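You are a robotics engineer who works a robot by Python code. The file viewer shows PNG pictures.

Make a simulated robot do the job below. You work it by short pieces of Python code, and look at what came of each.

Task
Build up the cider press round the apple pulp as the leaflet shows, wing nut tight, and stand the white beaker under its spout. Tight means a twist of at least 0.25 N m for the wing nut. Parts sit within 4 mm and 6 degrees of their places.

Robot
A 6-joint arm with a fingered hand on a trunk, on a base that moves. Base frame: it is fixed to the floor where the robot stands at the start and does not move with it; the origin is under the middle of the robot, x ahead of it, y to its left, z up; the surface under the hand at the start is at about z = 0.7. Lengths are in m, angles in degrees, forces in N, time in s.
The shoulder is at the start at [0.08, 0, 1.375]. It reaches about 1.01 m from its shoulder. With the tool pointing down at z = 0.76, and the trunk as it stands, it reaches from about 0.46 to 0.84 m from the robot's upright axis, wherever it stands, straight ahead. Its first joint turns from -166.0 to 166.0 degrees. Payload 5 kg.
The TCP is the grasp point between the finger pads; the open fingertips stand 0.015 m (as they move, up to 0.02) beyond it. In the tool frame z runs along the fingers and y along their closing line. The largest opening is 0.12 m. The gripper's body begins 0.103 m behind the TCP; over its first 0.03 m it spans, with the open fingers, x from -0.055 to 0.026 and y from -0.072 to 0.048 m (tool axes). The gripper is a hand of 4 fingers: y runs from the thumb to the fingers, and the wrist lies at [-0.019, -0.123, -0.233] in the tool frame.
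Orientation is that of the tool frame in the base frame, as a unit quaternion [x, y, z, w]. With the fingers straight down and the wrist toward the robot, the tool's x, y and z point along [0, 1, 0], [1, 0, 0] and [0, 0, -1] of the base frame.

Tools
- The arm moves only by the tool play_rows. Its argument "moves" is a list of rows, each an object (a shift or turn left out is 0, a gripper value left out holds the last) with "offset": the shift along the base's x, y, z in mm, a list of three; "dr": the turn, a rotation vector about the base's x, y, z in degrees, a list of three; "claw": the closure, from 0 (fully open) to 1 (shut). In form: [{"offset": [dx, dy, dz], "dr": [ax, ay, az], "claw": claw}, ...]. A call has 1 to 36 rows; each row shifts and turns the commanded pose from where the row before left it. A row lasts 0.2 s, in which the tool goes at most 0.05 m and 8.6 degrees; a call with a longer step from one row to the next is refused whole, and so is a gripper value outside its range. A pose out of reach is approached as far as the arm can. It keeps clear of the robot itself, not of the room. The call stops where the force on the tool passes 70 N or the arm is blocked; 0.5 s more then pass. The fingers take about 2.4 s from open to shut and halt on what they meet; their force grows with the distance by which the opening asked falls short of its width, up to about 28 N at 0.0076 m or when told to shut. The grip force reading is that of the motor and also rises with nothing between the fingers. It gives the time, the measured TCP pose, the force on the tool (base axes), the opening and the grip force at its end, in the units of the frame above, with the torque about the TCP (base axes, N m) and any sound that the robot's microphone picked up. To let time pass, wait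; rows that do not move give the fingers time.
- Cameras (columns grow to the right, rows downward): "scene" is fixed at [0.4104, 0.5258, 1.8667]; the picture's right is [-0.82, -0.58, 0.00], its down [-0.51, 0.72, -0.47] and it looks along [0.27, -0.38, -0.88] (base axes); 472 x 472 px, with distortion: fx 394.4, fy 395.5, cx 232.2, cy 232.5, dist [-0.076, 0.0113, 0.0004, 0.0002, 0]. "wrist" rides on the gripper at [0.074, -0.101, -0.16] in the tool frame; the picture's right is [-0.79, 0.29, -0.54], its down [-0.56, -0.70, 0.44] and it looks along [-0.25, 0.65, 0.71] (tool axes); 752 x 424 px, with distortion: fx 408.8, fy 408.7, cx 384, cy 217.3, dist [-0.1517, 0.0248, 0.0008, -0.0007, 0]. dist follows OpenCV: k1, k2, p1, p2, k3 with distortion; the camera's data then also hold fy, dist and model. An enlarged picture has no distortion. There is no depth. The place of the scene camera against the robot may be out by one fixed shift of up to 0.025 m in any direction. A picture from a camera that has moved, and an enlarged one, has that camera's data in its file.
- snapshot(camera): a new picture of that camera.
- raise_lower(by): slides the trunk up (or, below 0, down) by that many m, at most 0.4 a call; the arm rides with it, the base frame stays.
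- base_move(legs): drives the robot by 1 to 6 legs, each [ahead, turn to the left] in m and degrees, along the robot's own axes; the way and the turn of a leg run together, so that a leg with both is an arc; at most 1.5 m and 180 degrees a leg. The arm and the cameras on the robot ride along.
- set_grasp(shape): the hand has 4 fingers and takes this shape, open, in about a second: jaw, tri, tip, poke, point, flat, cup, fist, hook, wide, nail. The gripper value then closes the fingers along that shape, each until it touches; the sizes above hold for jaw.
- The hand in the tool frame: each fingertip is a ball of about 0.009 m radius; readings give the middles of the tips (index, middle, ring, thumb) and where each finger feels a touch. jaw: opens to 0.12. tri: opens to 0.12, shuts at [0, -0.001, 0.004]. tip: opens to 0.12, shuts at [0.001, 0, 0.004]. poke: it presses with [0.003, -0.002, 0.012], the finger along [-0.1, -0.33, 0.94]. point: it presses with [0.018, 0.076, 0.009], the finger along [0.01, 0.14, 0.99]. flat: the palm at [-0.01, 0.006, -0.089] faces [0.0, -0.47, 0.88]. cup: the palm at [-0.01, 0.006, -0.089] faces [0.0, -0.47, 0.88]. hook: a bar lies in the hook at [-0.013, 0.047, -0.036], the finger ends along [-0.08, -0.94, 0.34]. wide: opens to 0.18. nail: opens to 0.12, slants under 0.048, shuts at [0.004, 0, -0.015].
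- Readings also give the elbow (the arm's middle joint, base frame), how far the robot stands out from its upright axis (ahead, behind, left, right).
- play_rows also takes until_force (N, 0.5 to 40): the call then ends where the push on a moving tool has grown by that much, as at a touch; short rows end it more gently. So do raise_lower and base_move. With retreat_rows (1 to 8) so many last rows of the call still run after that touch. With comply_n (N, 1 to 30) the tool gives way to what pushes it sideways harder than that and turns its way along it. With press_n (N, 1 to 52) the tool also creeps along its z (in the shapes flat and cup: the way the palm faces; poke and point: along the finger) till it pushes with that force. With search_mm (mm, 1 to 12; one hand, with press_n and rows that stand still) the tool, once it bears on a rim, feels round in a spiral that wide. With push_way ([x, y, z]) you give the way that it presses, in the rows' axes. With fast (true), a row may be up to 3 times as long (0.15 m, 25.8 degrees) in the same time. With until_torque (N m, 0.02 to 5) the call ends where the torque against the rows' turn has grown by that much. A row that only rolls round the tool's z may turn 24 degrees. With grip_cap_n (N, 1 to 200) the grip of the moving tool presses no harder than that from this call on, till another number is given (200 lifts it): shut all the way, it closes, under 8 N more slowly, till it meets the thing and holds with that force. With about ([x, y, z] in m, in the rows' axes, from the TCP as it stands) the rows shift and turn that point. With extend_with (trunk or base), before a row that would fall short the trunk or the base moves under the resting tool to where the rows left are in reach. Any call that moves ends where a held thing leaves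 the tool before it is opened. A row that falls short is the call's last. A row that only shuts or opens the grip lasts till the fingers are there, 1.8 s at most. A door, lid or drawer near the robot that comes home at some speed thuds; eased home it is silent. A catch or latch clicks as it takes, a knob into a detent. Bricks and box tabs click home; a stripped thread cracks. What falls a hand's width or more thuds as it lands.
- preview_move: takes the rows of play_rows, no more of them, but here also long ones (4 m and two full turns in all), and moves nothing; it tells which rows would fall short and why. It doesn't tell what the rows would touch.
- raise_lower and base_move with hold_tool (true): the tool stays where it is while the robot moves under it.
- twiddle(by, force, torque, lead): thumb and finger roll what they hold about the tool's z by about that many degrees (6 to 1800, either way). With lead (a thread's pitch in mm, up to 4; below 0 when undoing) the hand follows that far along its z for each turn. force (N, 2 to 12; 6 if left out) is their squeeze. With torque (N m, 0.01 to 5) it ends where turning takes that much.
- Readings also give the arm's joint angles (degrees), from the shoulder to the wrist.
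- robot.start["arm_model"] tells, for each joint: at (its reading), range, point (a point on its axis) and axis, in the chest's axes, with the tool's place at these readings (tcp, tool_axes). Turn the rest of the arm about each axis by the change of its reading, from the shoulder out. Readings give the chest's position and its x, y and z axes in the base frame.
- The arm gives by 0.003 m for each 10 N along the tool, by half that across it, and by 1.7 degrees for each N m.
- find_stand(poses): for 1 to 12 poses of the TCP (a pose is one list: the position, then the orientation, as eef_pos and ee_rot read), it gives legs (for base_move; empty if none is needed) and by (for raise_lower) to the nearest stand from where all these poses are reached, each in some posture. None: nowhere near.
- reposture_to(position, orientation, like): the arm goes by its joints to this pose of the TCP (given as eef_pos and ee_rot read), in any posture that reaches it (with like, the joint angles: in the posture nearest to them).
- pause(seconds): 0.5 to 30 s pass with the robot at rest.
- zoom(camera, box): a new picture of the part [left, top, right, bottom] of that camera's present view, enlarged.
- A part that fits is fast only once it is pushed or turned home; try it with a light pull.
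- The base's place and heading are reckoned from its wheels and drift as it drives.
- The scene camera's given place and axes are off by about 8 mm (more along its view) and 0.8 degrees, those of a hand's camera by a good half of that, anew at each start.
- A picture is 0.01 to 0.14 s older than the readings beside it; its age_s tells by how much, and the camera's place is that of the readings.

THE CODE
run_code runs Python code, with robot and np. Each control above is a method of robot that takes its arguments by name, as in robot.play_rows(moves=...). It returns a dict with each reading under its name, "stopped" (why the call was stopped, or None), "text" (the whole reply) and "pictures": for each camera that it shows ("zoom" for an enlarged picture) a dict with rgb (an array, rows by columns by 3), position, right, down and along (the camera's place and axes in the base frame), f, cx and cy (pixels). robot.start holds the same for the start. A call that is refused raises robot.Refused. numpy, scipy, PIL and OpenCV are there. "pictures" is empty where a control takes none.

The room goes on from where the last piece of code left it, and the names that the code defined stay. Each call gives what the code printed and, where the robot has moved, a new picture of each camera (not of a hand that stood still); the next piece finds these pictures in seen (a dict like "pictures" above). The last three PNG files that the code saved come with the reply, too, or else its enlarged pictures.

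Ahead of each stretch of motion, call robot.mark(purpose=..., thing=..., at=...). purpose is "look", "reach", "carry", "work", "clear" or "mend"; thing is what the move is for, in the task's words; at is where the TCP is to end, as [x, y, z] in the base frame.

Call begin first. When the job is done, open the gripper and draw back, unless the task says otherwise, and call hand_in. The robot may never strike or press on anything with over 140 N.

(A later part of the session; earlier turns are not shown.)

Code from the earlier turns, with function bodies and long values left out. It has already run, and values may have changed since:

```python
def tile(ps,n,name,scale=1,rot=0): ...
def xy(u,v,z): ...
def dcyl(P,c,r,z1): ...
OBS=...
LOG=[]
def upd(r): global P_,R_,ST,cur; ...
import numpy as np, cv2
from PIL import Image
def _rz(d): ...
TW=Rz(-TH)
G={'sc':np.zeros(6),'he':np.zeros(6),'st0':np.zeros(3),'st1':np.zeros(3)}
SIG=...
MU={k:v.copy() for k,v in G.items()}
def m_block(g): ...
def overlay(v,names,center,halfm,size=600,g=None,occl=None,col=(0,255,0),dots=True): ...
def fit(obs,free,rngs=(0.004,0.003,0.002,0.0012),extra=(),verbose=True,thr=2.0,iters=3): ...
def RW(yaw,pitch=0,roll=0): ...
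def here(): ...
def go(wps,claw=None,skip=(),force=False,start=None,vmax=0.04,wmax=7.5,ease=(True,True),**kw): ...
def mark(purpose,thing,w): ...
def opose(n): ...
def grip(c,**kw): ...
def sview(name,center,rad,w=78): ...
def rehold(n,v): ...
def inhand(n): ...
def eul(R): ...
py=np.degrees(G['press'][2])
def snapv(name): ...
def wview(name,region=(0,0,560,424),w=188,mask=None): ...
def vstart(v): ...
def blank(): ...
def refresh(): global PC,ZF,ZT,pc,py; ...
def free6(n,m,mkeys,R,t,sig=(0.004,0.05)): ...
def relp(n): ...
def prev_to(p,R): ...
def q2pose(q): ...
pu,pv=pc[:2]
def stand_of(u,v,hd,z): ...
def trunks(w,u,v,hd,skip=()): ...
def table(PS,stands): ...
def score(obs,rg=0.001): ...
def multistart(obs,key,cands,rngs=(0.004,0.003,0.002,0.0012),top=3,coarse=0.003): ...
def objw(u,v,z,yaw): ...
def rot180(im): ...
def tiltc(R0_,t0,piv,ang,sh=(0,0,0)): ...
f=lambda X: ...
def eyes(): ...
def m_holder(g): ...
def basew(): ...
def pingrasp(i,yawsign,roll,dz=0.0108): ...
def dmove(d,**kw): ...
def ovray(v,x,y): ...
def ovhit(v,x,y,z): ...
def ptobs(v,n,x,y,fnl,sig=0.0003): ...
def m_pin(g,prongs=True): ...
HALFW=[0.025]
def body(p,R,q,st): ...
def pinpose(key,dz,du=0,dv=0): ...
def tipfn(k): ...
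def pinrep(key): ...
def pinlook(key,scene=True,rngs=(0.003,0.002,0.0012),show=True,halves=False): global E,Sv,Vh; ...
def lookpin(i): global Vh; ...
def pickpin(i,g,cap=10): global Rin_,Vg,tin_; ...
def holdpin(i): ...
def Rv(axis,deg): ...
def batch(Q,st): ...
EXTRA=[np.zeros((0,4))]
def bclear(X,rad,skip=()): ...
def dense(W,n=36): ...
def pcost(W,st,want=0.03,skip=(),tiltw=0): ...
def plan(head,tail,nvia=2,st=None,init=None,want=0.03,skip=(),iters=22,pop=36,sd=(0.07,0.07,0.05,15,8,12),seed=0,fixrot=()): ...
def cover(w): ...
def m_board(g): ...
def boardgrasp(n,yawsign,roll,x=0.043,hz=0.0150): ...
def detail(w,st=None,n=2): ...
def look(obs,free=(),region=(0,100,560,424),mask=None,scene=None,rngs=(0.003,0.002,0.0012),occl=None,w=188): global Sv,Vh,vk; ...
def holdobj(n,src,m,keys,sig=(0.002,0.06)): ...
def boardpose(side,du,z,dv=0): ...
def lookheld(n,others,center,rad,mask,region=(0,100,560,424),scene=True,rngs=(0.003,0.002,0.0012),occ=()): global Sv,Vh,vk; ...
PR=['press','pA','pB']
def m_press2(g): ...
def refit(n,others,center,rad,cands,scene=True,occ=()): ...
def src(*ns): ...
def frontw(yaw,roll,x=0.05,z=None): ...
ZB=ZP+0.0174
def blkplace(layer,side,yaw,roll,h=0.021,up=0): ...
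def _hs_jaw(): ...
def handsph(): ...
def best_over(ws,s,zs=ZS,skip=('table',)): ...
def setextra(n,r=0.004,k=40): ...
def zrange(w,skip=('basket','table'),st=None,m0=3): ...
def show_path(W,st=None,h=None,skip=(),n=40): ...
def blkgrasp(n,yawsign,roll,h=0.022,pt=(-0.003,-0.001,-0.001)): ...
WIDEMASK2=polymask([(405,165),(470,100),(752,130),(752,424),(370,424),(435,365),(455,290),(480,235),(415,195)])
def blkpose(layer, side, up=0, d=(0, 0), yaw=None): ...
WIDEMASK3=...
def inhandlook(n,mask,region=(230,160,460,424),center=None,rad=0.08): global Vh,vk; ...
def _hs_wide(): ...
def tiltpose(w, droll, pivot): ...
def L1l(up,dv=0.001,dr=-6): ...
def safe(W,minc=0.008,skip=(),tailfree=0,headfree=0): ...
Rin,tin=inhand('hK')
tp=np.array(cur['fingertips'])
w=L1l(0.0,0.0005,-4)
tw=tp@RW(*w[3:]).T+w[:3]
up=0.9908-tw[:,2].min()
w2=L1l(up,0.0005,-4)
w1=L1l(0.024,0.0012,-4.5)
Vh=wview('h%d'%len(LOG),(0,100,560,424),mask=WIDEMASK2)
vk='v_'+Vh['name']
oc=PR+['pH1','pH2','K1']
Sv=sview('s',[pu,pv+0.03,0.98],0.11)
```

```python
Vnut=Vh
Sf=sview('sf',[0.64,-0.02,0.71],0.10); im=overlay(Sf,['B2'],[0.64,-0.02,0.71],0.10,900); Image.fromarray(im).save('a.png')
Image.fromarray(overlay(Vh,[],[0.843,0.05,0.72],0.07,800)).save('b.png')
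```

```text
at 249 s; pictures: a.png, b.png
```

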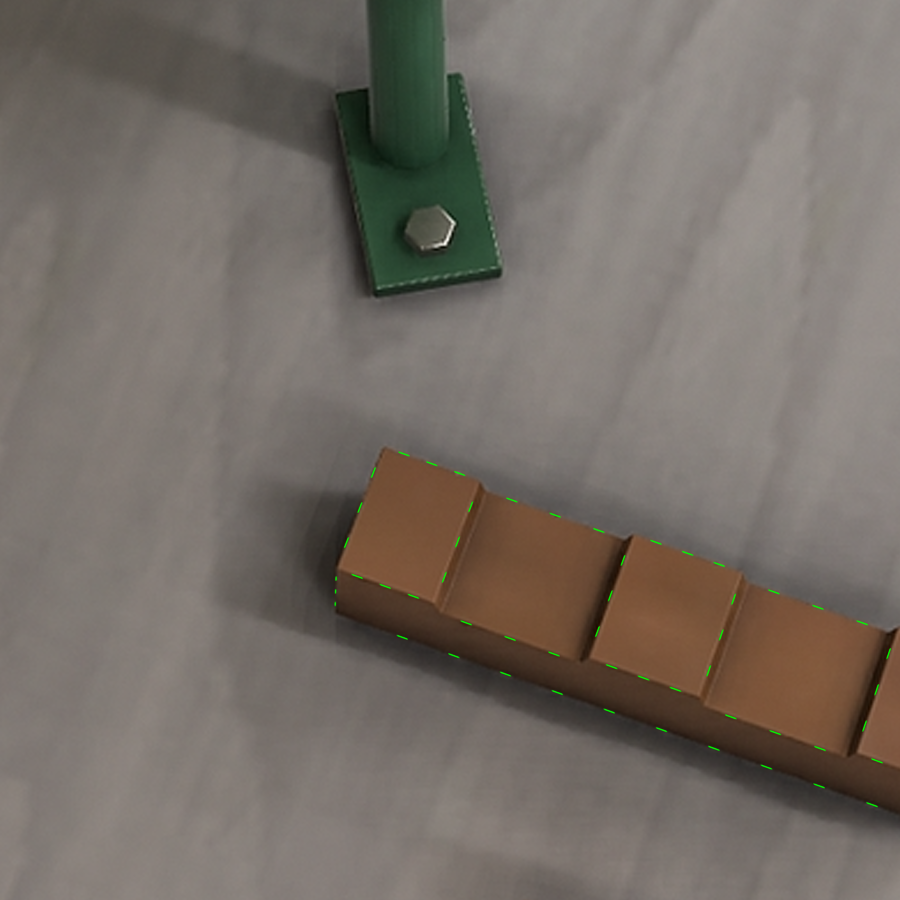

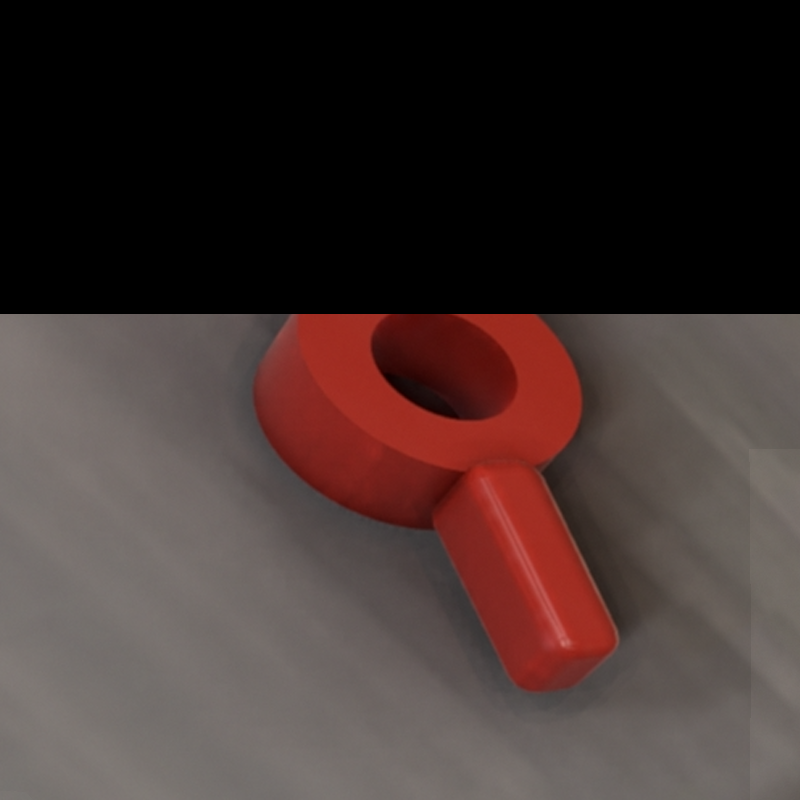

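```python
Vnut=wview('nut1',(0,20,200,180),w=126); G['v_nut1']=G['v_'+Vh['name']].copy(); MU['v_nut1']=G['v_nut1'].copy()
Image.fromarray(overlay(Vnut,[],[0.843,0.05,0.72],0.07,800)).save('b.png')
for p in ((376,291),(501,272),(337,93),(430,228)): x=ovhit(Sf,*p,ZT+0.005); print(np.round(x,4),np.round(_rz(-120).T@(x-[pu,pv,0])*[1,1,0],4),np.round(_rz(120).T@(x-[pu,pv,0])*[1,1,0],4))
def feet(P):
    X=P@TW.T-[pu,pv,0]; D=[]
    for a in (0,120,-120):
        L=X@_rz(a+py); d=np.stack([np.maximum(0.118-L[:,0],L[:,0]-0.175),np.abs(L[:,1])-0.015,L[:,2]-0.712],1); D.append(np.linalg.norm(np.maximum(d,0),axis=1)+np.minimum(d.max(1),0))
        D.append(np.maximum(np.hypot(L[:,0]-0.125,L[:,1])-0.012,L[:,2]-0.82))
    return np.min(D,0)
OBS['feet']=feet
def addblk(n):
    R,t=opose(n)
    def f(P,R=R,t=t):
        L=(P@TW.T-t)@R; d=np.stack([np.abs(L[:,0])-0.07,np.abs(L[:,1])-0.015,L[:,2]-0.0294],1); return np.linalg.norm(np.maximum(d,0),axis=1)+np.minimum(d.max(1),0)
    OBS[n]=f
for n in ('K1','B1','B2','B3','B5','B6'): addblk(n)
HALFW[0]=0.087
gB=blkgrasp('B2',0,6,h=0.0225); pre=gB+[0,0,0.045,0,0,0]; print(gB,detail(gB,n=5)); h=here()
W=plan([h,h+[0,0.010,0.030,0,0,0]],[pre+[0,0,0.04,0,0,0],pre],nvia=2,init=[[0.70,-0.08,1.03,3,0,-15],[0.61,0.0,0.93,0,0,0]],want=0.035,iters=20,fixrot=(4,)); show_path(W)
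```

```text
[ 0.6688 -0.0516  0.7054] [-0.0916 -0.1325  0.    ] [ 0.1606 -0.013   0.    ]
[ 0.6438 -0.0659  0.7054] [-0.0667 -0.147   0.    ] [0.1607 0.0157 0.    ]
[ 0.694  -0.0946  0.7054] [-0.0669 -0.0893  0.    ] [ 0.1108 -0.0133  0.    ]
[ 0.6625 -0.0704  0.7054] [-0.0722 -0.1285  0.    ] [0.1474 0.0018 0.    ]
[0.583  0.0095 0.7222 0.1122 0.     6.    ] [(-0.6, 'B2', 12), (9.6, 'feet', 11), (11.2, 'table', 7), (24.8, 'tray', 9), (66.8, 'basket', 9)]
cost 29.2 over 0.000 margin 6.5 q6max -67 clear mm [  0  18  36  68  86  96 110 122 122 109  91  80  82  72  64  59  35  25] K1
[[ 0.637  0.047  1.078  0.386  0.    -3.656]
 [ 0.572  0.034  0.818  2.715  0.     3.493]]
clear [  0  17  32  58  83  90 101 114 123 122 110  93  81  81  83  71  61  57  29  25] K1 min 0 margin 6.5 elb [ 61. 103.] q6 [-108.  -67.] over 0.0
at 249 s; pictures: b.png
```

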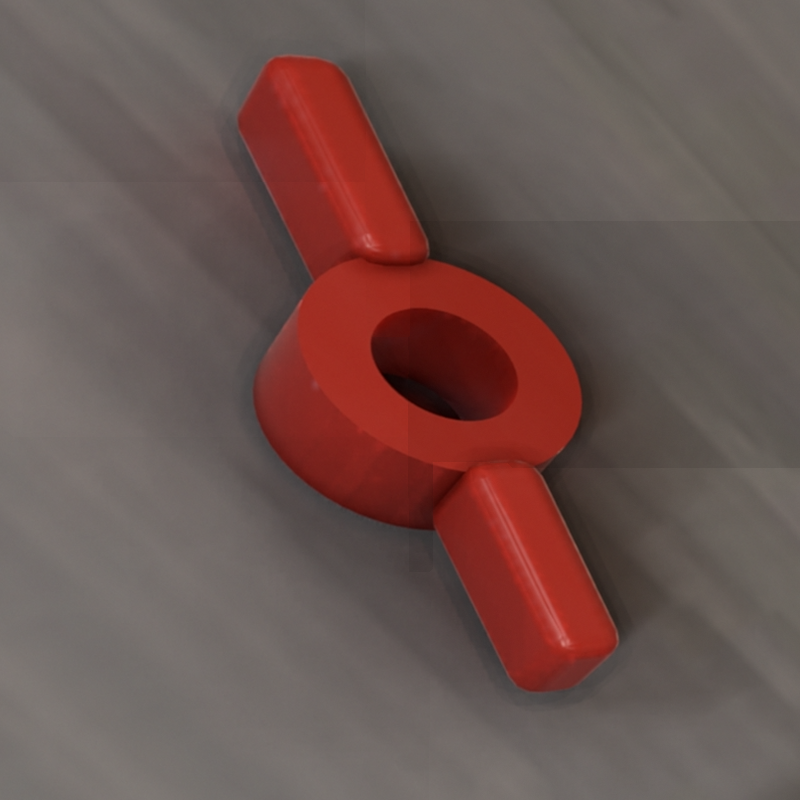

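```python
def feet(P):
    X=P@TW.T-[pu,pv,0]; D=[]
    for a in (0,120,-120):
        L=X@_rz(a+py); d=np.stack([np.maximum(0.111-L[:,0],L[:,0]-0.162),np.abs(L[:,1])-0.015,L[:,2]-0.711],1); D.append(np.linalg.norm(np.maximum(d,0),axis=1)+np.minimum(d.max(1),0))
        D.append(np.maximum(np.hypot(L[:,0]-0.125,L[:,1])-0.011,L[:,2]-0.82))
    return np.min(D,0)
OBS['feet']=feet
pre=gB+[0,0.002,0.035,0,0,0]
W=[h+[0,0.012,0.028,0,0,0],[0.685,-0.055,1.025,3,1,-13],[0.60,0.025,0.90,1,0,0],pre]
safe(W,0.012,headfree=7)
mark('reach','block',gB)
go(W,force=True)
look(['B2','press'],region=(100,100,460,424),mask=WIDEMASK2,w=150)
Image.fromarray(overlay(Vh,['B2'],opose('B2')[1]+[0.02,0,0.02],0.09,700)).save('a.png')
```

```text
clear [ 0 13 17 32 41 48 43 40 32 28 36 46 55 59 58 46 40 37 34 30] K1 min 0 margin 9.5 elb [ 58. 103.] q6 [-105.  -66.] over 0.0
rows 14 joint margin 9.7 min elbow 58 max dq 7 clear (0.003, 'K1', 0)  [] qend [-98.  17.   0.  58. -39. -66.  93.]
t 251.9 stop None W [0.584  0.0108 0.7575] [0.4 0.1 5.8] F [-0.5  0.1  0.7] T [ 0.01 -0.01 -0.02] w 0.1548 gf 0.0 trunk 1.491 q [-98.3, 17.2, 0.0, 57.6, -38.8, -65.7, 92.9]
   > joints allow a turn about the tool's z of: [40.0, -150.0]
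   err [ 1.  -0.7  0.3] [ 0.24  0.1  -0.18]
h97/B2:53/68,0.07
   v_h97 [-0.0015 -0.0001 -0.0002  0.0001  0.0008 -0.0001] +- [0.5 0.5 0.8 1.9 1.8 1.8]
at 252 s; pictures: scene, wrist, a.png
```

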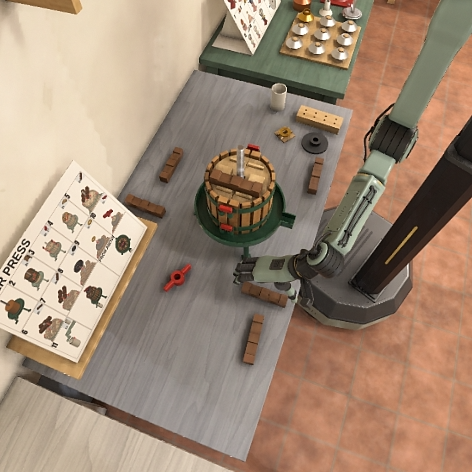

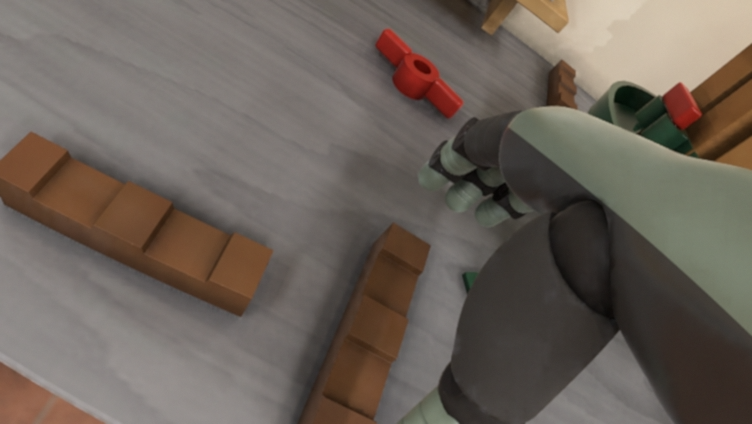

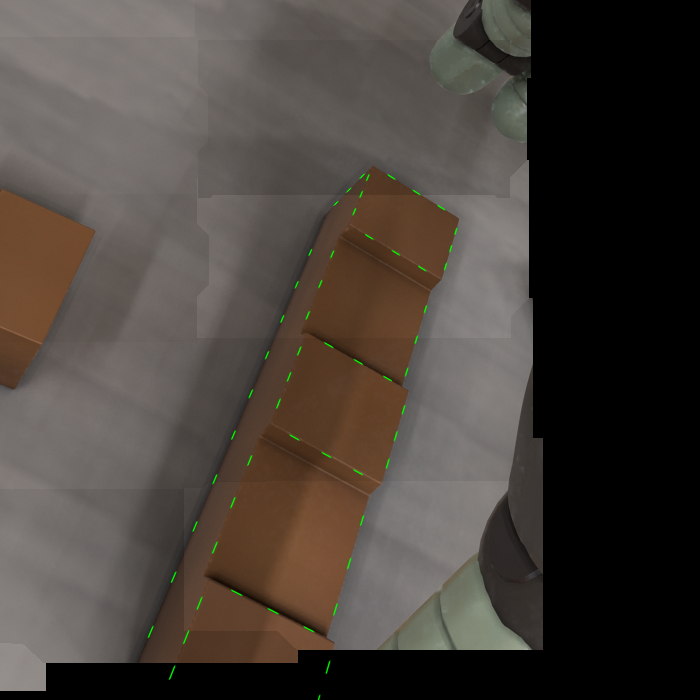

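```python
Vnut2=wview('nut2',(350,10,490,130),w=126); G['v_nut2']=G[vk].copy(); MU['v_nut2']=G[vk].copy(); SIG['v_nut2']=SIG[vk].copy()
def pickblk(n,yaw,roll,h=0.0225,cap=14):
    global Vh,vk
    g=blkgrasp(n,yaw,roll,h=h,pt=(-0.003,-0.0018,-0.001)); OBS.pop(n,None)
    go([g],start=vstart(Vh),vmax=0.02,skip=('table',))
    look([n],region=(230,160,460,424),mask=WIDEMASK2,w=150); e=vstart(Vh)-g; print('err',np.round(e[:3]*1e3,1),np.round(e[3:],2))
    return e
e=pickblk('B2',0,6); blank()
```

```text
rows 4 joint margin 33.9 min elbow 47 max dq 4 clear (0.014, 'feet', 3)  [] qend [-98.  20.   0.  47. -41. -59.  99.]
t 253.2 stop None W [0.5845 0.0089 0.7218] [0.4 0.1 5.8] F [-0.2 -0.3 -1.1] T [ 0.    0.   -0.01] w 0.1548 gf 0.0 trunk 1.491 q [-98.2, 20.3, 0.0, 46.2, -41.6, -59.3, 98.8]
   > joints allow a turn about the tool's z of: [20.0, -50.0]
   err [ 0.8 -0.5 -0.4] [ 0.24  0.12 -0.22]
h98/B2:48/64,0.09
   v_h98 [-0.001   0.0001 -0.0002  0.0001  0.0004 -0.    ] +- [0.6 0.5 0.8 1.9 1.9 1.8]
err [-0.3 -0.4 -0.6] [ 0.24  0.1  -0.21]
at 253 s; pictures: scene, wrist, z.png
```

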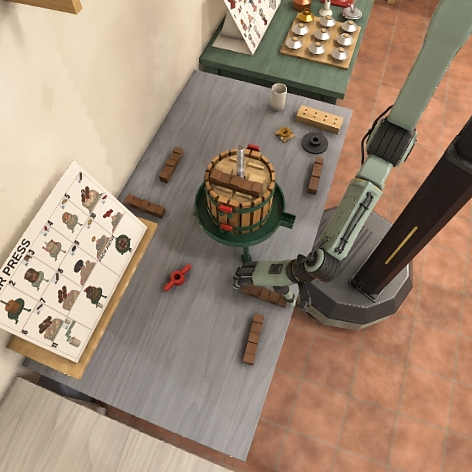

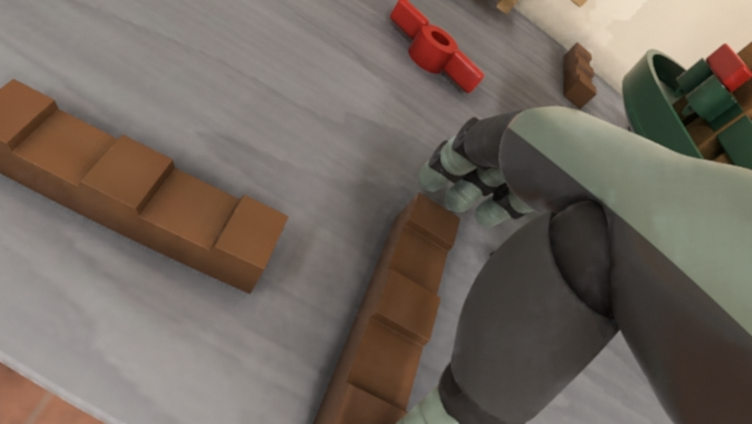

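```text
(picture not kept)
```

```python
def closeblk(n,c=0.30,cap=12):
    global Vh,vk
    grip(c,grip_cap_n=cap); holdobj('hK',n,m_block,['blk']); vprev=vk
    Vh=wview('h%d'%len(LOG),(230,160,460,424),w=150,mask=WIDEMASK3); rehold('hK',Vh); vk='v_'+Vh['name']; G[vk]=G[vprev].copy()
    fit([(Vh,'hK',['hK'])],['hK'],rngs=(0.003,0.002,0.0012))
    Rin,tin=inhand('hK'); print(np.round((np.array(cur['fingertips'])-tin)@Rin,4)); R,t=opose('hK'); print(eul(R),t)
    Image.fromarray(overlay(Vh,['hK'],cur_end(),0.04,700)).save('a.png')
def cur_end():
    h=here(); return h[:3]+RW(*h[3:])@[-0.003,0.06,0]
closeblk('B2')
```

```text
t 254.7 stop None W [0.5851 0.0093 0.7226] [0.4 0.3 5.8] F [-0.8  0.4  1.2] T [ 0.05 -0.2   0.  ] w 0.1338 gf 12.3 trunk 1.490 q [-98.3, 20.2, 0.0, 46.4, -41.8, -59.4, 99.0]
   > mean force: [-0.07, -0.06, 0.67]
   > touch: [[0.0081, 0.0691, -0.0061], [-0.0141, 0.0684, 0.0013], -, [0.0013, -0.0709, -0.0059]]
   > joints allow a turn about the tool's z of: [20.0, -50.0]
in hand [-0.0052 -0.0022  0.0215]
h99/hK:37/52,0.06
   hK [ 0.0008  0.0005  0.0003  0.0007 -0.0161  0.0073] +- [ 0.6  1.   1.4 17.6 16.8  8. ]
[[ 0.0783  0.0118  0.0241]
 [ 0.0762 -0.0115  0.0197]
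 [ 0.0707 -0.0326  0.0184]
 [-0.0772  0.0021  0.0248]]
[-0.3   0.07 -0.92] [0.5824 0.0068 0.7002]
at 255 s; pictures: scene, wrist, a.png
```

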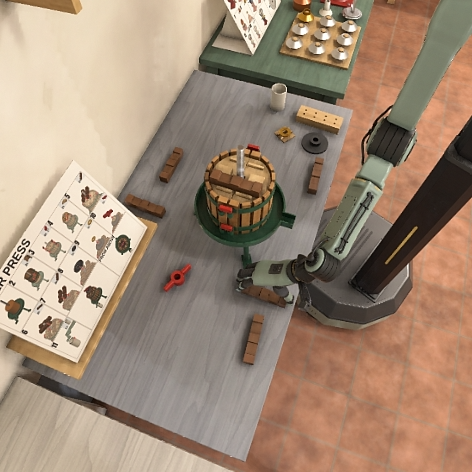

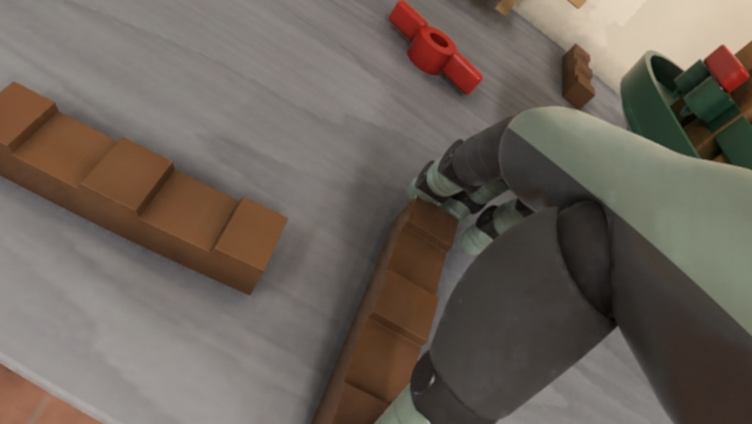

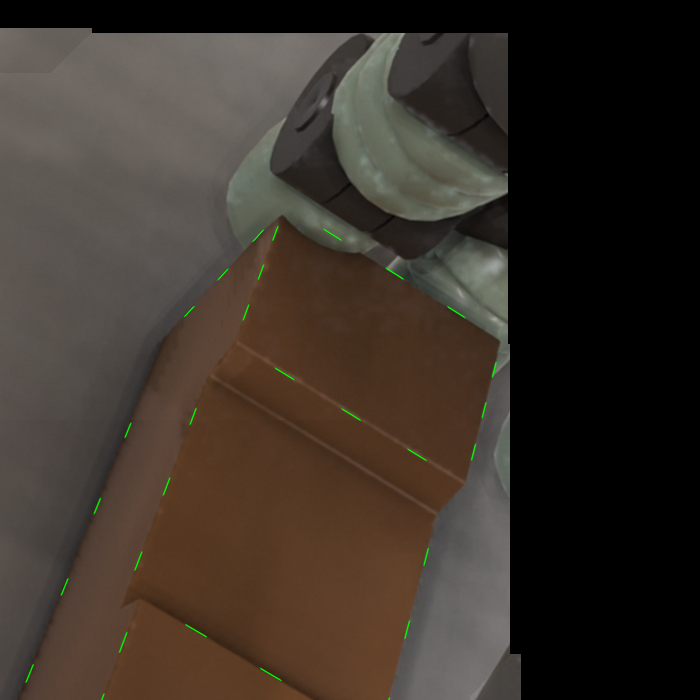

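```python
HALFW[0]=0.078; setextra('hK',0.0,30); h=here()
wA=blkpose(1,-1,0.030,(0,-0.006)); print(wA,detail(wA,n=4))
W=plan([h,h+[0,0.002,0.05,0,0,0]],[wA+[-0.012,-0.008,0.008,0,0,0],wA],nvia=3,init=[[0.56,0.0,0.93,0,0,5],[0.59,-0.14,1.03,0,0,5],[0.66,-0.25,1.04,0,0,5]],want=0.03,iters=25,fixrot=(4,5)); show_path(W)
```

```text
[ 0.7397 -0.2304  1.02    0.7535  0.373   6.7688] [(14.7, 'spindle', 41), (17.8, 'basket', 23), (37.8, 'upR', 36), (39.9, 'K1', 37)]
cost 29.0 over 0.000 margin 3.8 q6max -59 clear mm [  0  28  32  47  71  87 106 114 112  96  67  44  29  33  35  34  33  25] table
[[  0.464  -0.025   0.875  -6.865   0.      5.   ]
 [  0.466  -0.056   1.001  12.253   0.      5.   ]
 [  0.668  -0.251   1.038 -17.764   0.      5.   ]]
clear [  0  28  30  41  62  81  92 105 115 112  97  71  48  30  31  34  34  34  32  24] table min 0 margin 3.8 elb [ 46. 134.] q6 [-111.  -59.] over 0.0
at 255 s; pictures: none, as the robot has not moved
```

```python
W=[h+[-0.004,0.002,0.05,0,0,0],[0.555,0.0,0.90,0,0,5],[0.565,-0.075,1.02,-3,0,5],[0.625,-0.215,1.04,-10,0,5],wA+[-0.03,-0.016,0.012,-6,0,0],wA]
safe(W,0.012,headfree=4)
mark('carry','block',blkpose(1,-1,0.004))
go(W,force=True,vmax=0.035,wmax=6.5)
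KS=['pH1','pH2','K1']
lookheld('hK',PR+KS,[pu,pv-0.03,0.99],0.11,WIDEMASK3,region=(0,0,560,424)); print(cur['fingertips'])
```

```text
clear [ 0 29 31 34 38 46 68 67 54 40 37 28 24 16 19 22 20 27 31 24] table min 0 margin 4.1 elb [ 46. 134.] q6 [-111.  -59.] over 0.0
rows 20 joint margin 4.1 min elbow 51 max dq 9 clear (0.021, 'feet', 0)  [] qend [-61.  -0.   0. 126. -18. -91.  36.]
t 259.2 stop None W [ 0.7393 -0.2313  1.0205] [0.5 0.  7.2] F [-0.6 -0.  -0.4] T [-0.   -0.01 -0.01] w 0.133 gf 12.5 trunk 1.490 q [-60.7, -0.3, 0.0, 125.8, -17.8, -91.7, 36.0]
   > touch: [[0.0089, 0.0672, -0.0041], [-0.0149, 0.0669, 0.0015], -, [-0.0004, -0.073, -0.0054]]
   > joints allow a turn about the tool's z of: [40.0, -110.0]
   err [-0.4 -0.9  0.5] [-0.21 -0.36  0.43]
h100/hK:30/45,0.07 h100/press:47/116,0.21 h100/pA:60/87,0.17 h100/pB:72/120,0.19 h100/pH1:39/40,0.26 h100/pH2:61/79,0.59 h100/K1:51/52,0.13 s/hK:44/60,0.11
   v_h100 [-0.0006  0.0003 -0.0001 -0.0006 -0.0003 -0.0007] +- [0.3 0.3 0.3 1.1 1.3 1.2]
   hK [ 0.0004 -0.0009  0.0011  0.0054 -0.0412 -0.0021] +- [ 0.4  0.3  0.5  9.4 11.4  7.6]
hK ypr [-0.07  0.55 -1.04] rel mm [ -2.5 -36.9 297.1]
[[0.0081, 0.0758, 0.0015], [-0.0145, 0.0734, 0.0025], [-0.0358, 0.0687, 0.0], [-0.0002, -0.0803, -0.004]]
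at 259 s; pictures: scene, wrist, a.png
```

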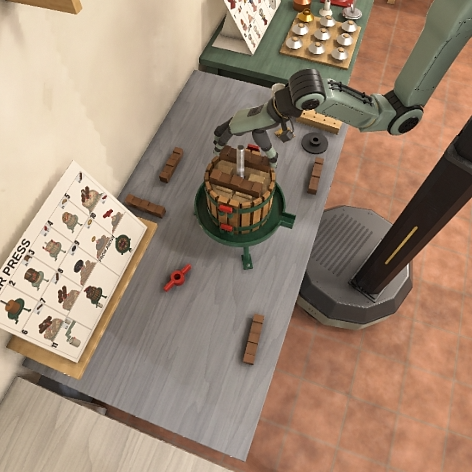

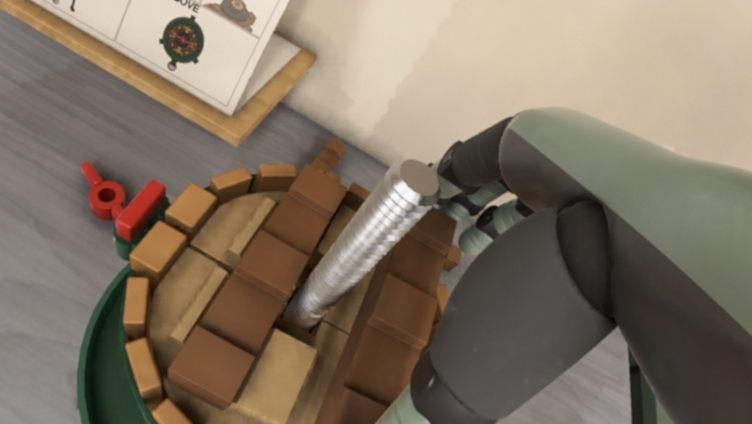

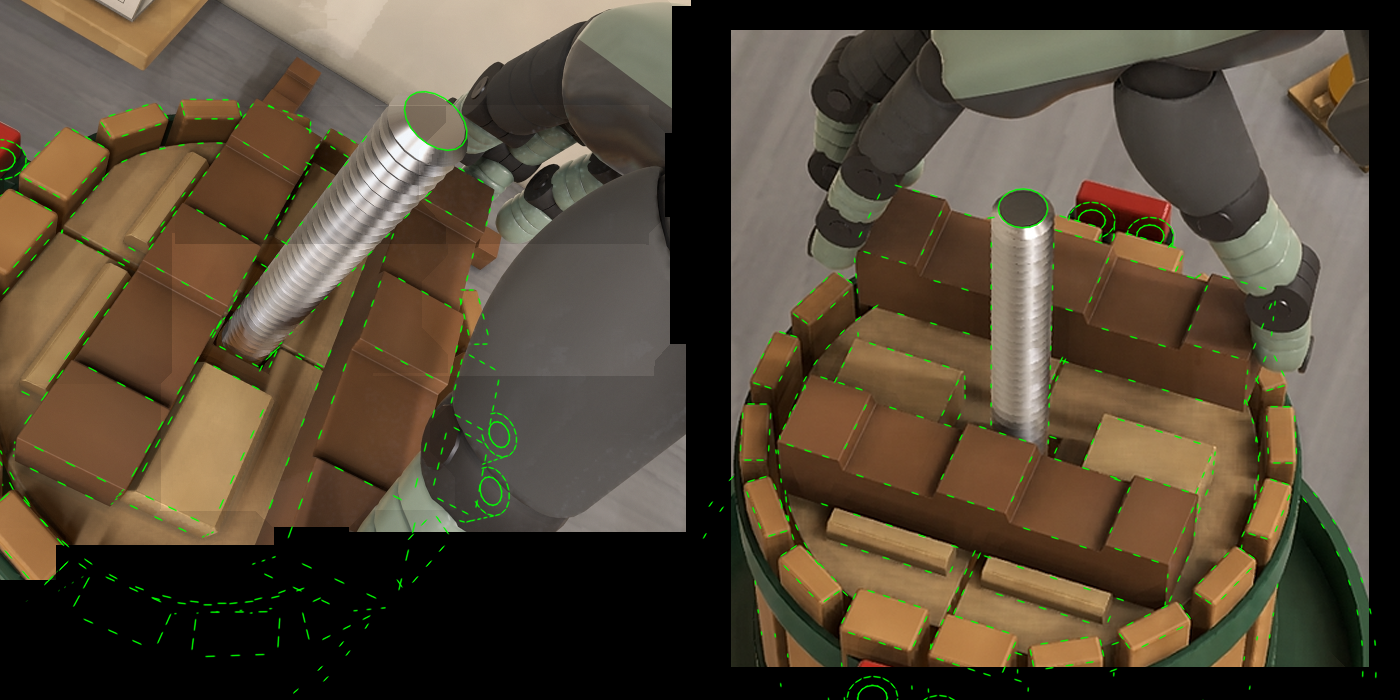

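```python
oc=PR+KS+['hK']; fit([(v,k,oc) for v in (Vh,Sv) for k in KS],KS,rngs=(0.0015,0.001),verbose=False)
for k in KS: relp(k)
def lowerblk(layer,side,d=(0,0),floor=None):
    tp=np.array(cur['fingertips']); w=blkpose(layer,side,0,d); tw=tp@RW(*w[3:]).T+w[:3]; print(np.round(tw-[pu,pv,0],4),np.hypot(tw[:,0]-pu,tw[:,1]-pv))
    up=-0.003 if floor is None else floor-tw[:,2].min(); w2=blkpose(layer,side,up,d); ex=EXTRA[0]; EXTRA[0]=np.zeros((0,4)); print(up,w2,detail(w2,n=3)); EXTRA[0]=ex
    return up,w2
up,w2=lowerblk(1,-1,(0.0003,-0.0007),0.9905); blank()
```

```text
pH1 ypr [-0.63  0.01  0.35] rel mm [  0.3   0.6 250.1]
pH2 ypr [179.73  -0.27  -0.18] rel mm [ -1.7   0.4 250.3]
K1 ypr [179.19  -0.07   0.05] rel mm [  1.4  29.2 268.3]
[[ 0.0794 -0.0192  0.9913]
 [ 0.0771 -0.0414  0.987 ]
 [ 0.0725 -0.0629  0.9864]
 [-0.0767 -0.0287  0.9939]] [0.0817 0.0875 0.0959 0.0819]
0.004098838418606476 [ 0.7414 -0.2248  0.9949  0.1887  0.5794  8.2088] [(4.3, 'basket', 7), (17.1, 'spindle', 18), (32.9, 'K1', 3)]
at 259 s; pictures: z.png
```

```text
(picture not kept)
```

```python
w1=blkpose(1,-1,0.024,(0.0003,-0.0012)); w2=blkpose(1,-1,0.0038,(0.0003,-0.0007))
go([w1,w2],start=vstart(Vh),until_force=3,force=True)
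lookheld('hK',PR+KS,[pu,pv-0.03,0.98],0.11,WIDEMASK3,region=(0,0,560,424)); print(cur['fingertips'])
```

```text
rows 3 joint margin 14.0 min elbow 122 max dq 3 clear (0.004, 'basket', 2)  [] qend [-61.  -2.   0. 122. -18. -86.  39.]
t 260.8 stop None W [ 0.7422 -0.2243  0.9939] [0.  0.7 8. ] F [-0.1 -0.3 -0.7] T [ 0.03 -0.01 -0.02] w 0.1334 gf 12.0 trunk 1.490 q [-61.4, -1.8, 0.0, 122.1, -18.5, -86.1, 39.0]
   > touch: [[0.0098, 0.0668, -0.0041], [-0.0134, 0.0655, 0.0025], -, [-0.0004, -0.0735, -0.007]]
   > joints allow a turn about the tool's z of: [50.0, -120.0]
   err [ 0.8  0.6 -0.8] [-0.18  0.17 -0.19]
h101/hK:21/36,0.08 h101/press:39/107,0.17 h101/pA:58/85,0.18 h101/pB:75/136,0.20 h101/pH1:34/34,0.14 h101/pH2:53/79,0.15 h101/K1:49/51,0.06 s/hK:42/56,0.10
   v_h101 [-0.0009  0.0005  0.0005 -0.001  -0.0012  0.0003] +- [0.3 0.3 0.3 1.1 1.4 1.2]
   hK [ 0.0005 -0.0017  0.001   0.0188 -0.0441 -0.0012] +- [ 0.4  0.3  0.6 10.3 14.   8.5]
hK ypr [-0.5   0.53 -0.42] rel mm [ -0.5 -29.3 271.3]
[[0.0079, 0.0738, 0.0014], [-0.0143, 0.0735, 0.002], [-0.0358, 0.0687, 0.0], [0.0004, -0.0804, -0.0037]]
at 261 s; pictures: scene, wrist, a.png
```

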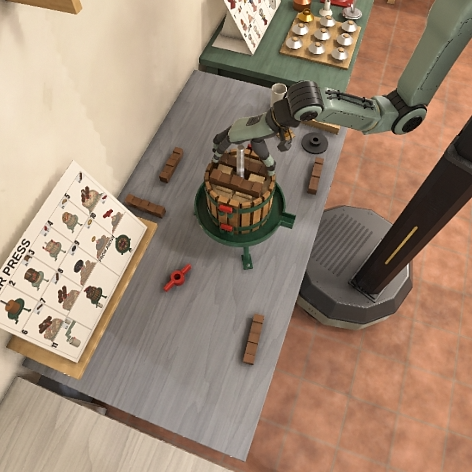

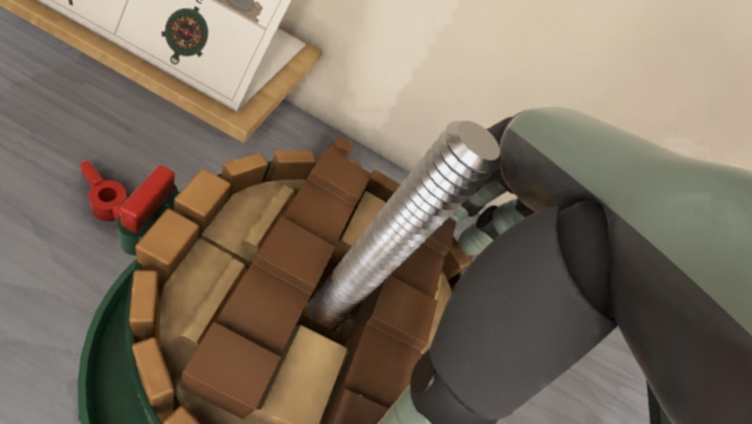

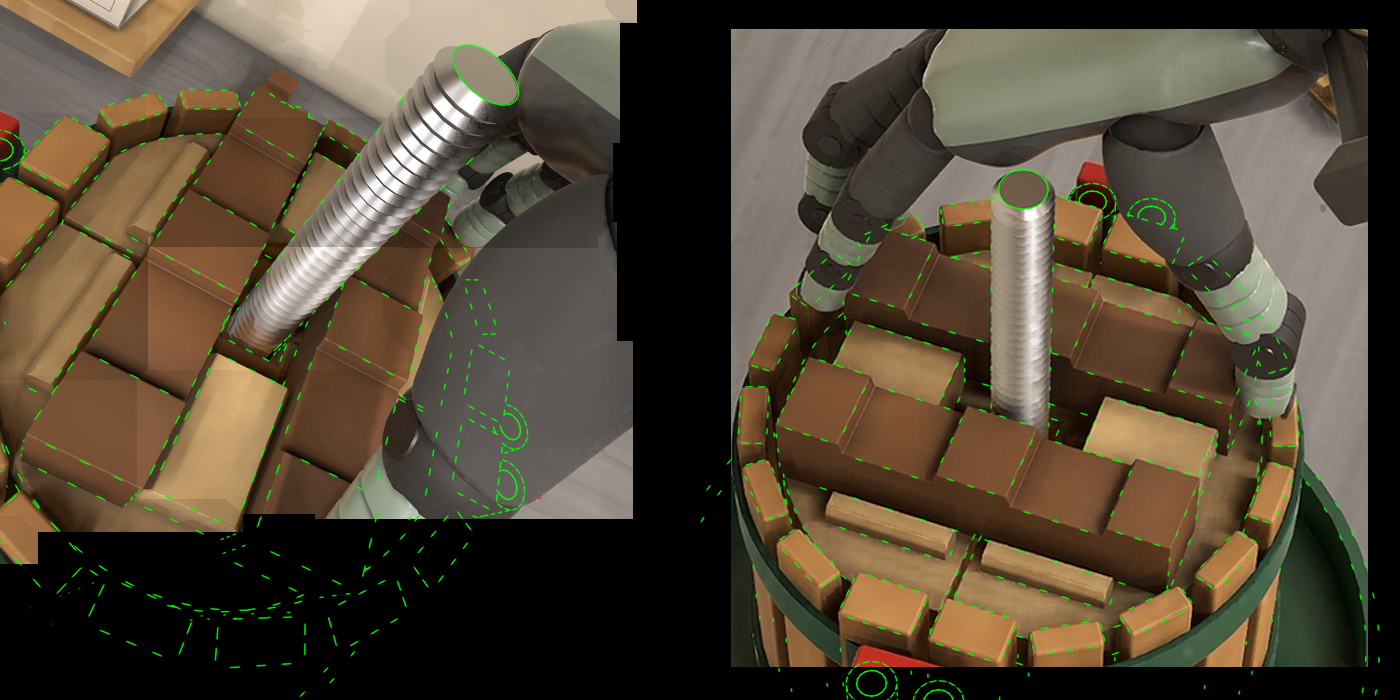

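```python
def release(key,c=0.14,region=(0,100,560,424)):
    global Vh,vk,Sv
    R,t=opose('hK'); grip(c); EXTRA[0]=np.zeros((0,4)); HALFW[0]=0.087
    a=eul(R)[0]; z=ZT+0.268+0.0244*np.round((t[2]-0.002-ZT-0.268)/0.0244)
    free6(key,m_block,['blk'],_rz(a),[t[0],t[1],z],sig=(0.003,0.04)); KS.append(key)
    Vh=wview('h%d'%len(LOG),region,mask=WIDEMASK2); vk='v_'+Vh['name']; SIG[vk]=np.r_[[0.0012]*3,[0.002]*3]; Sv=sview('s',[pu,pv,z+0.015],0.11)
    oc=PR+KS; fit([(Vh,k,oc) for k in oc]+[(Sv,key,oc)],[vk,key],rngs=(0.003,0.002,0.0012),verbose=False); relp(key); addblk(key)
    tile([overlay(v,oc,[pu,pv,z+0.015],0.11,700) for v in (Vh,Sv)],2,'a.png')
mark('clear','block',here()+[0,-0.02,0.05,0,0,0])
release('K2')
OBS['plate']=lambda P:np.minimum(dcyl(P,xy(0.585,-0.62,0),0.052,0.712),dcyl(P,xy(0.585,-0.62,0),0.022,0.74))
gB=blkgrasp('B3',90,7,h=0.0225); pre=gB+[0.004,0,0.035,0,0,0]; print(gB,detail(gB,n=5),np.round(batch([gB,pre],ST)[0])); h=here()
W=plan([h,h+[0,-0.006,0.030,0,0,0]],[pre+[0.008,0,0.04,0,0,0],pre],nvia=2,init=[[0.72,-0.36,1.02,25,0,8],[0.62,-0.46,0.88,75,0,8]],want=0.035,iters=25,fixrot=(4,)); show_path(W)
```

```text
t 262.3 stop None W [ 0.7421 -0.224   0.9937] [0.  0.8 8. ] F [-0.5  0.3 -0.2] T [-0.03 -0.    0.01] w 0.154 gf 0.1 trunk 1.490 q [-61.5, -1.8, 0.0, 122.1, -18.5, -86.1, 39.0]
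   > mean force: [0.15, -0.02, -0.39]
   > joints allow a turn about the tool's z of: [50.0, -120.0]
K2 ypr [-0.62  0.15  0.05] rel mm [ -0.1 -29.2 267.9]
[ 0.5481 -0.4702  0.7223 94.3874  0.      7.    ] [(4.3, 'B3', 7), (8.5, 'plate', 12), (10.9, 'table', 7), (74.4, 'feet', 11), (93.7, 'tray', 10)] [[  -0.  -13.    0.   86.   30.  -96. -116.]
 [  -0.  -14.    0.   94.   31. -101. -112.]]
cost 31.0 over 0.000 margin 1.9 q6max -82 clear mm [-2 18 31 50 69 88 87 83 75 66 60 60 51 52 56 61 67 41] K2
[[ 0.756 -0.372  0.995  9.379  0.     6.726]
 [ 0.611 -0.472  0.818 86.754  0.    11.943]]
clear [-2 18 24 41 59 80 88 86 81 74 66 60 60 53 50 54 57 63 65 39] K2 min -2 margin 1.9 elb [ 94. 130.] q6 [-108.  -82.] over 0.0
at 262 s; pictures: scene, wrist, a.png
```

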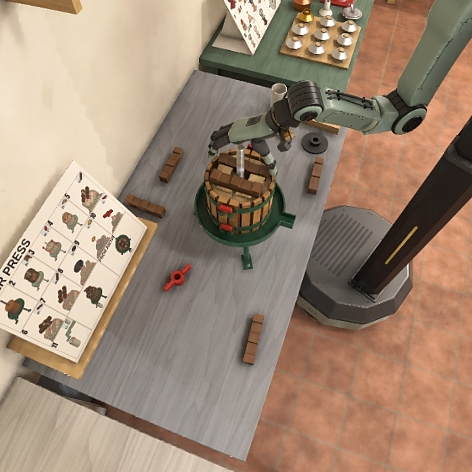

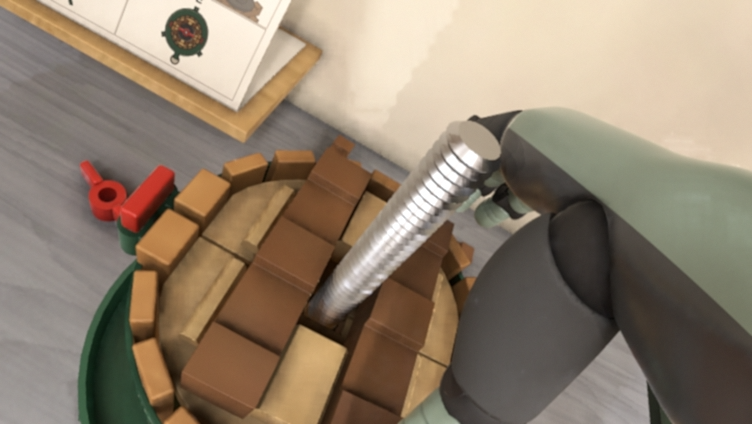

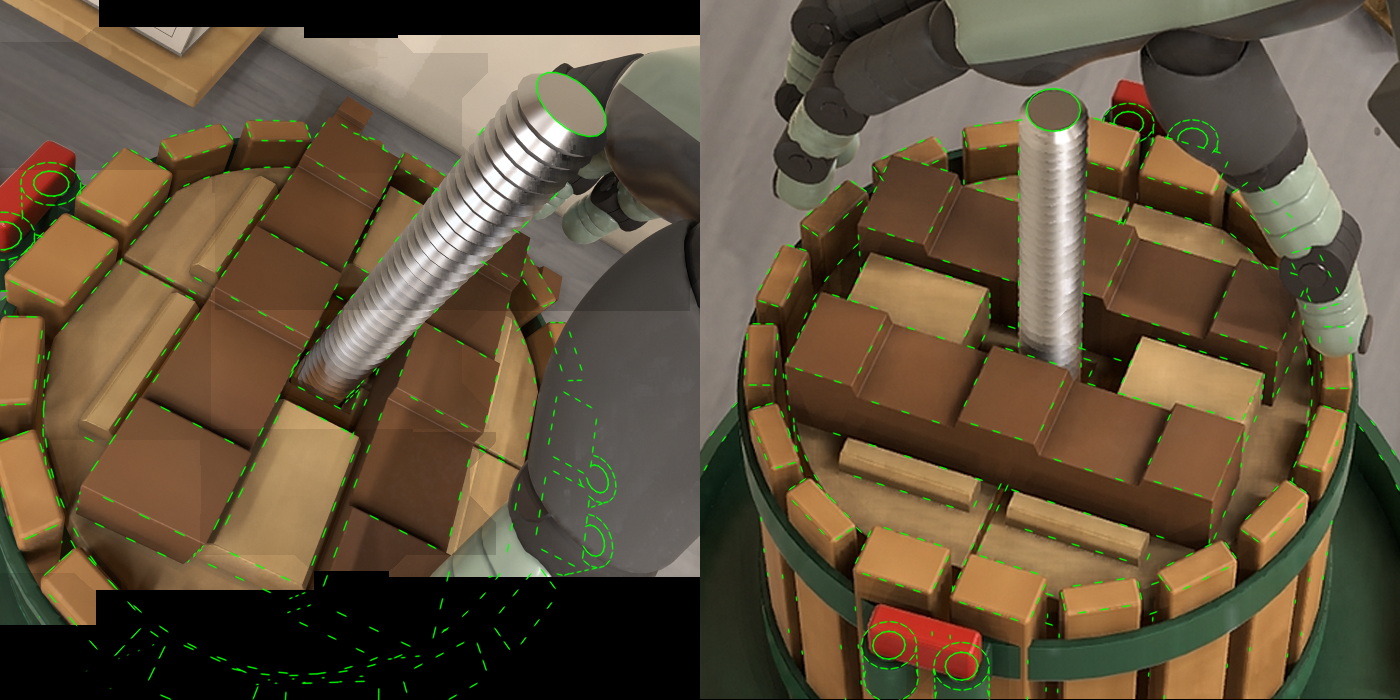

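```python
W=[h+[0,-0.006,0.030,0,0,0],[0.745,-0.35,1.01,14,0,8],[0.64,-0.46,0.86,72,0,11],pre+[0.012,0,0.03,-4,0,1],pre]
safe(W,0.012,headfree=7)
mark('reach','block',gB)
go(W,force=True)
look(['B3'],region=(100,100,460,424),mask=WIDEMASK2,w=150)
Image.fromarray(overlay(Vh,['B3'],opose('B3')[1]+[0.0,0,0.02],0.09,700)).save('a.png')
```

```text
clear [-2 18 22 41 53 62 65 61 54 47 43 44 48 51 52 50 55 65 62 35] K2 min -2 margin 2.4 elb [ 94. 132.] q6 [-106.  -86.] over 0.0
rows 17 joint margin 2.4 min elbow 94 max dq 14 clear (0.004, 'K2', 0)  [] qend [  -0.  -14.    0.   94.   31. -101. -112.]
t 266.2 stop None W [ 0.552  -0.47    0.7569] [94.7 -0.2  6.9] F [-0.3  0.4 -0.4] T [-0.01 -0.01 -0.03] w 0.1552 gf 0.1 trunk 1.490 q [-0.6, -14.0, 0.0, 93.5, 30.9, -100.8, -112.3]
   > joints allow a turn about the tool's z of: [10.0, -40.0]
   err [-0.1  0.2 -0.3] [ 0.27 -0.19 -0.11]
h103/B3:54/67,0.05
   v_h103 [ 0.0001 -0.0008 -0.0001 -0.0004 -0.0002  0.    ] +- [0.5 0.5 0.8 1.8 1.9 1.7]
at 266 s; pictures: scene, wrist, a.png
```

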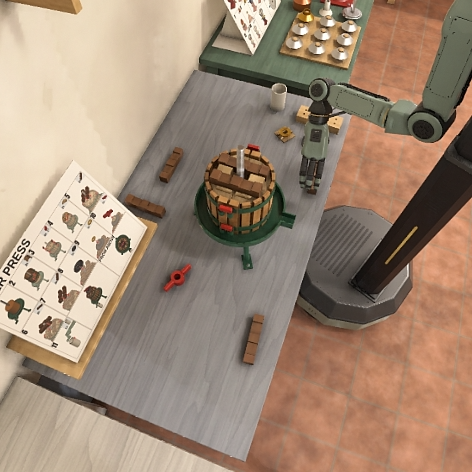

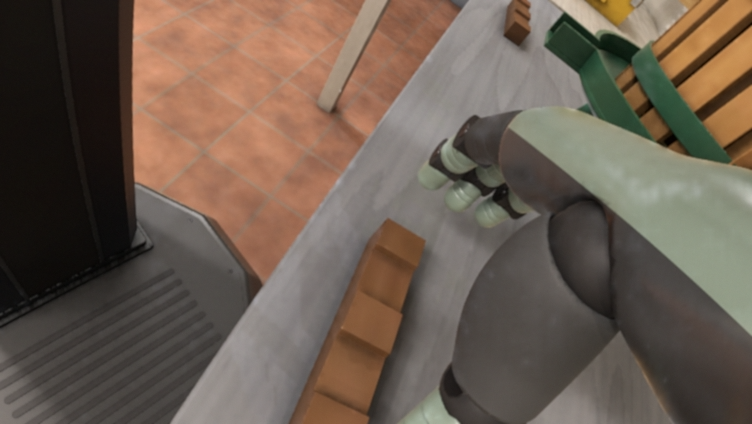

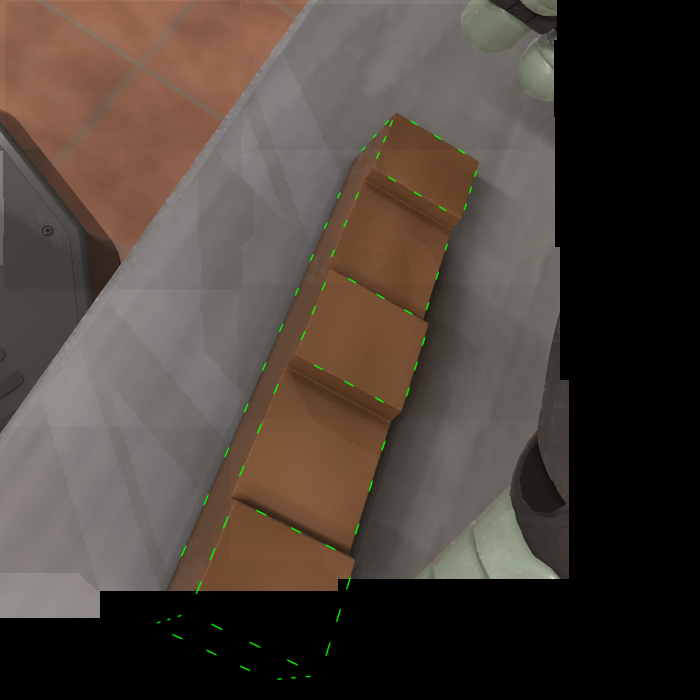

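```python
e=pickblk('B3',90,7,h=0.0215)
if np.abs(e[:3]).max()<0.0013: closeblk('B3')
else: blank()
```

```text
rows 4 joint margin 2.6 min elbow 86 max dq 3 clear (0.008, 'plate', 3)  [] qend [  -0.  -13.    0.   86.   31.  -96. -116.]
t 267.3 stop None W [ 0.5485 -0.468   0.7215] [94.5  0.3  7.2] F [ 0.5 -0.5 -1.4] T [ 0.   -0.03  0.  ] w 0.1552 gf 0.2 trunk 1.490 q [-0.4, -12.7, 0.0, 85.9, 30.7, -95.8, -115.4]
   > joints allow a turn about the tool's z of: [10.0, -80.0]
   err [0.4 1.4 0.2] [0.11 0.26 0.15]
h104/B3:48/65,0.06
   v_h104 [-0.0002 -0.0005  0.     -0.0002 -0.0001  0.0002] +- [0.4 0.6 0.8 1.9 1.9 1.8]
err [0.2 0.9 0.2] [0.12 0.25 0.15]
t 268.6 stop None W [ 0.5479 -0.4681  0.7226] [94.5  0.3  7.1] F [ 0.9 -1.3  2.8] T [0.21 0.06 0.01] w 0.1356 gf 11.8 trunk 1.490 q [-0.4, -12.7, 0.0, 86.1, 30.7, -95.9, -115.3]
   > mean force: [0.08, -0.21, 0.81]
   > touch: [[0.0075, 0.0686, -0.0061], [-0.0136, 0.0684, 0.0014], -, [0.0015, -0.0703, -0.0064]]
   > joints allow a turn about the tool's z of: [10.0, -80.0]
in hand [-0.0061 -0.0028  0.0216]
h105/hK:37/51,0.06
   hK [ 0.0011  0.0014 -0.0003 -0.0047  0.0064  0.0079] +- [ 0.6  1.   1.4 18.7 13.8  7.8]
[[-0.0783 -0.0108  0.0231]
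 [-0.0769  0.0107  0.0198]
 [-0.0729  0.0327  0.0178]
 [ 0.0775 -0.0011  0.0249]]
[-86.1    0.21  -0.37] [ 0.55   -0.4697  0.7008]
at 269 s; pictures: scene, wrist, a.png
```

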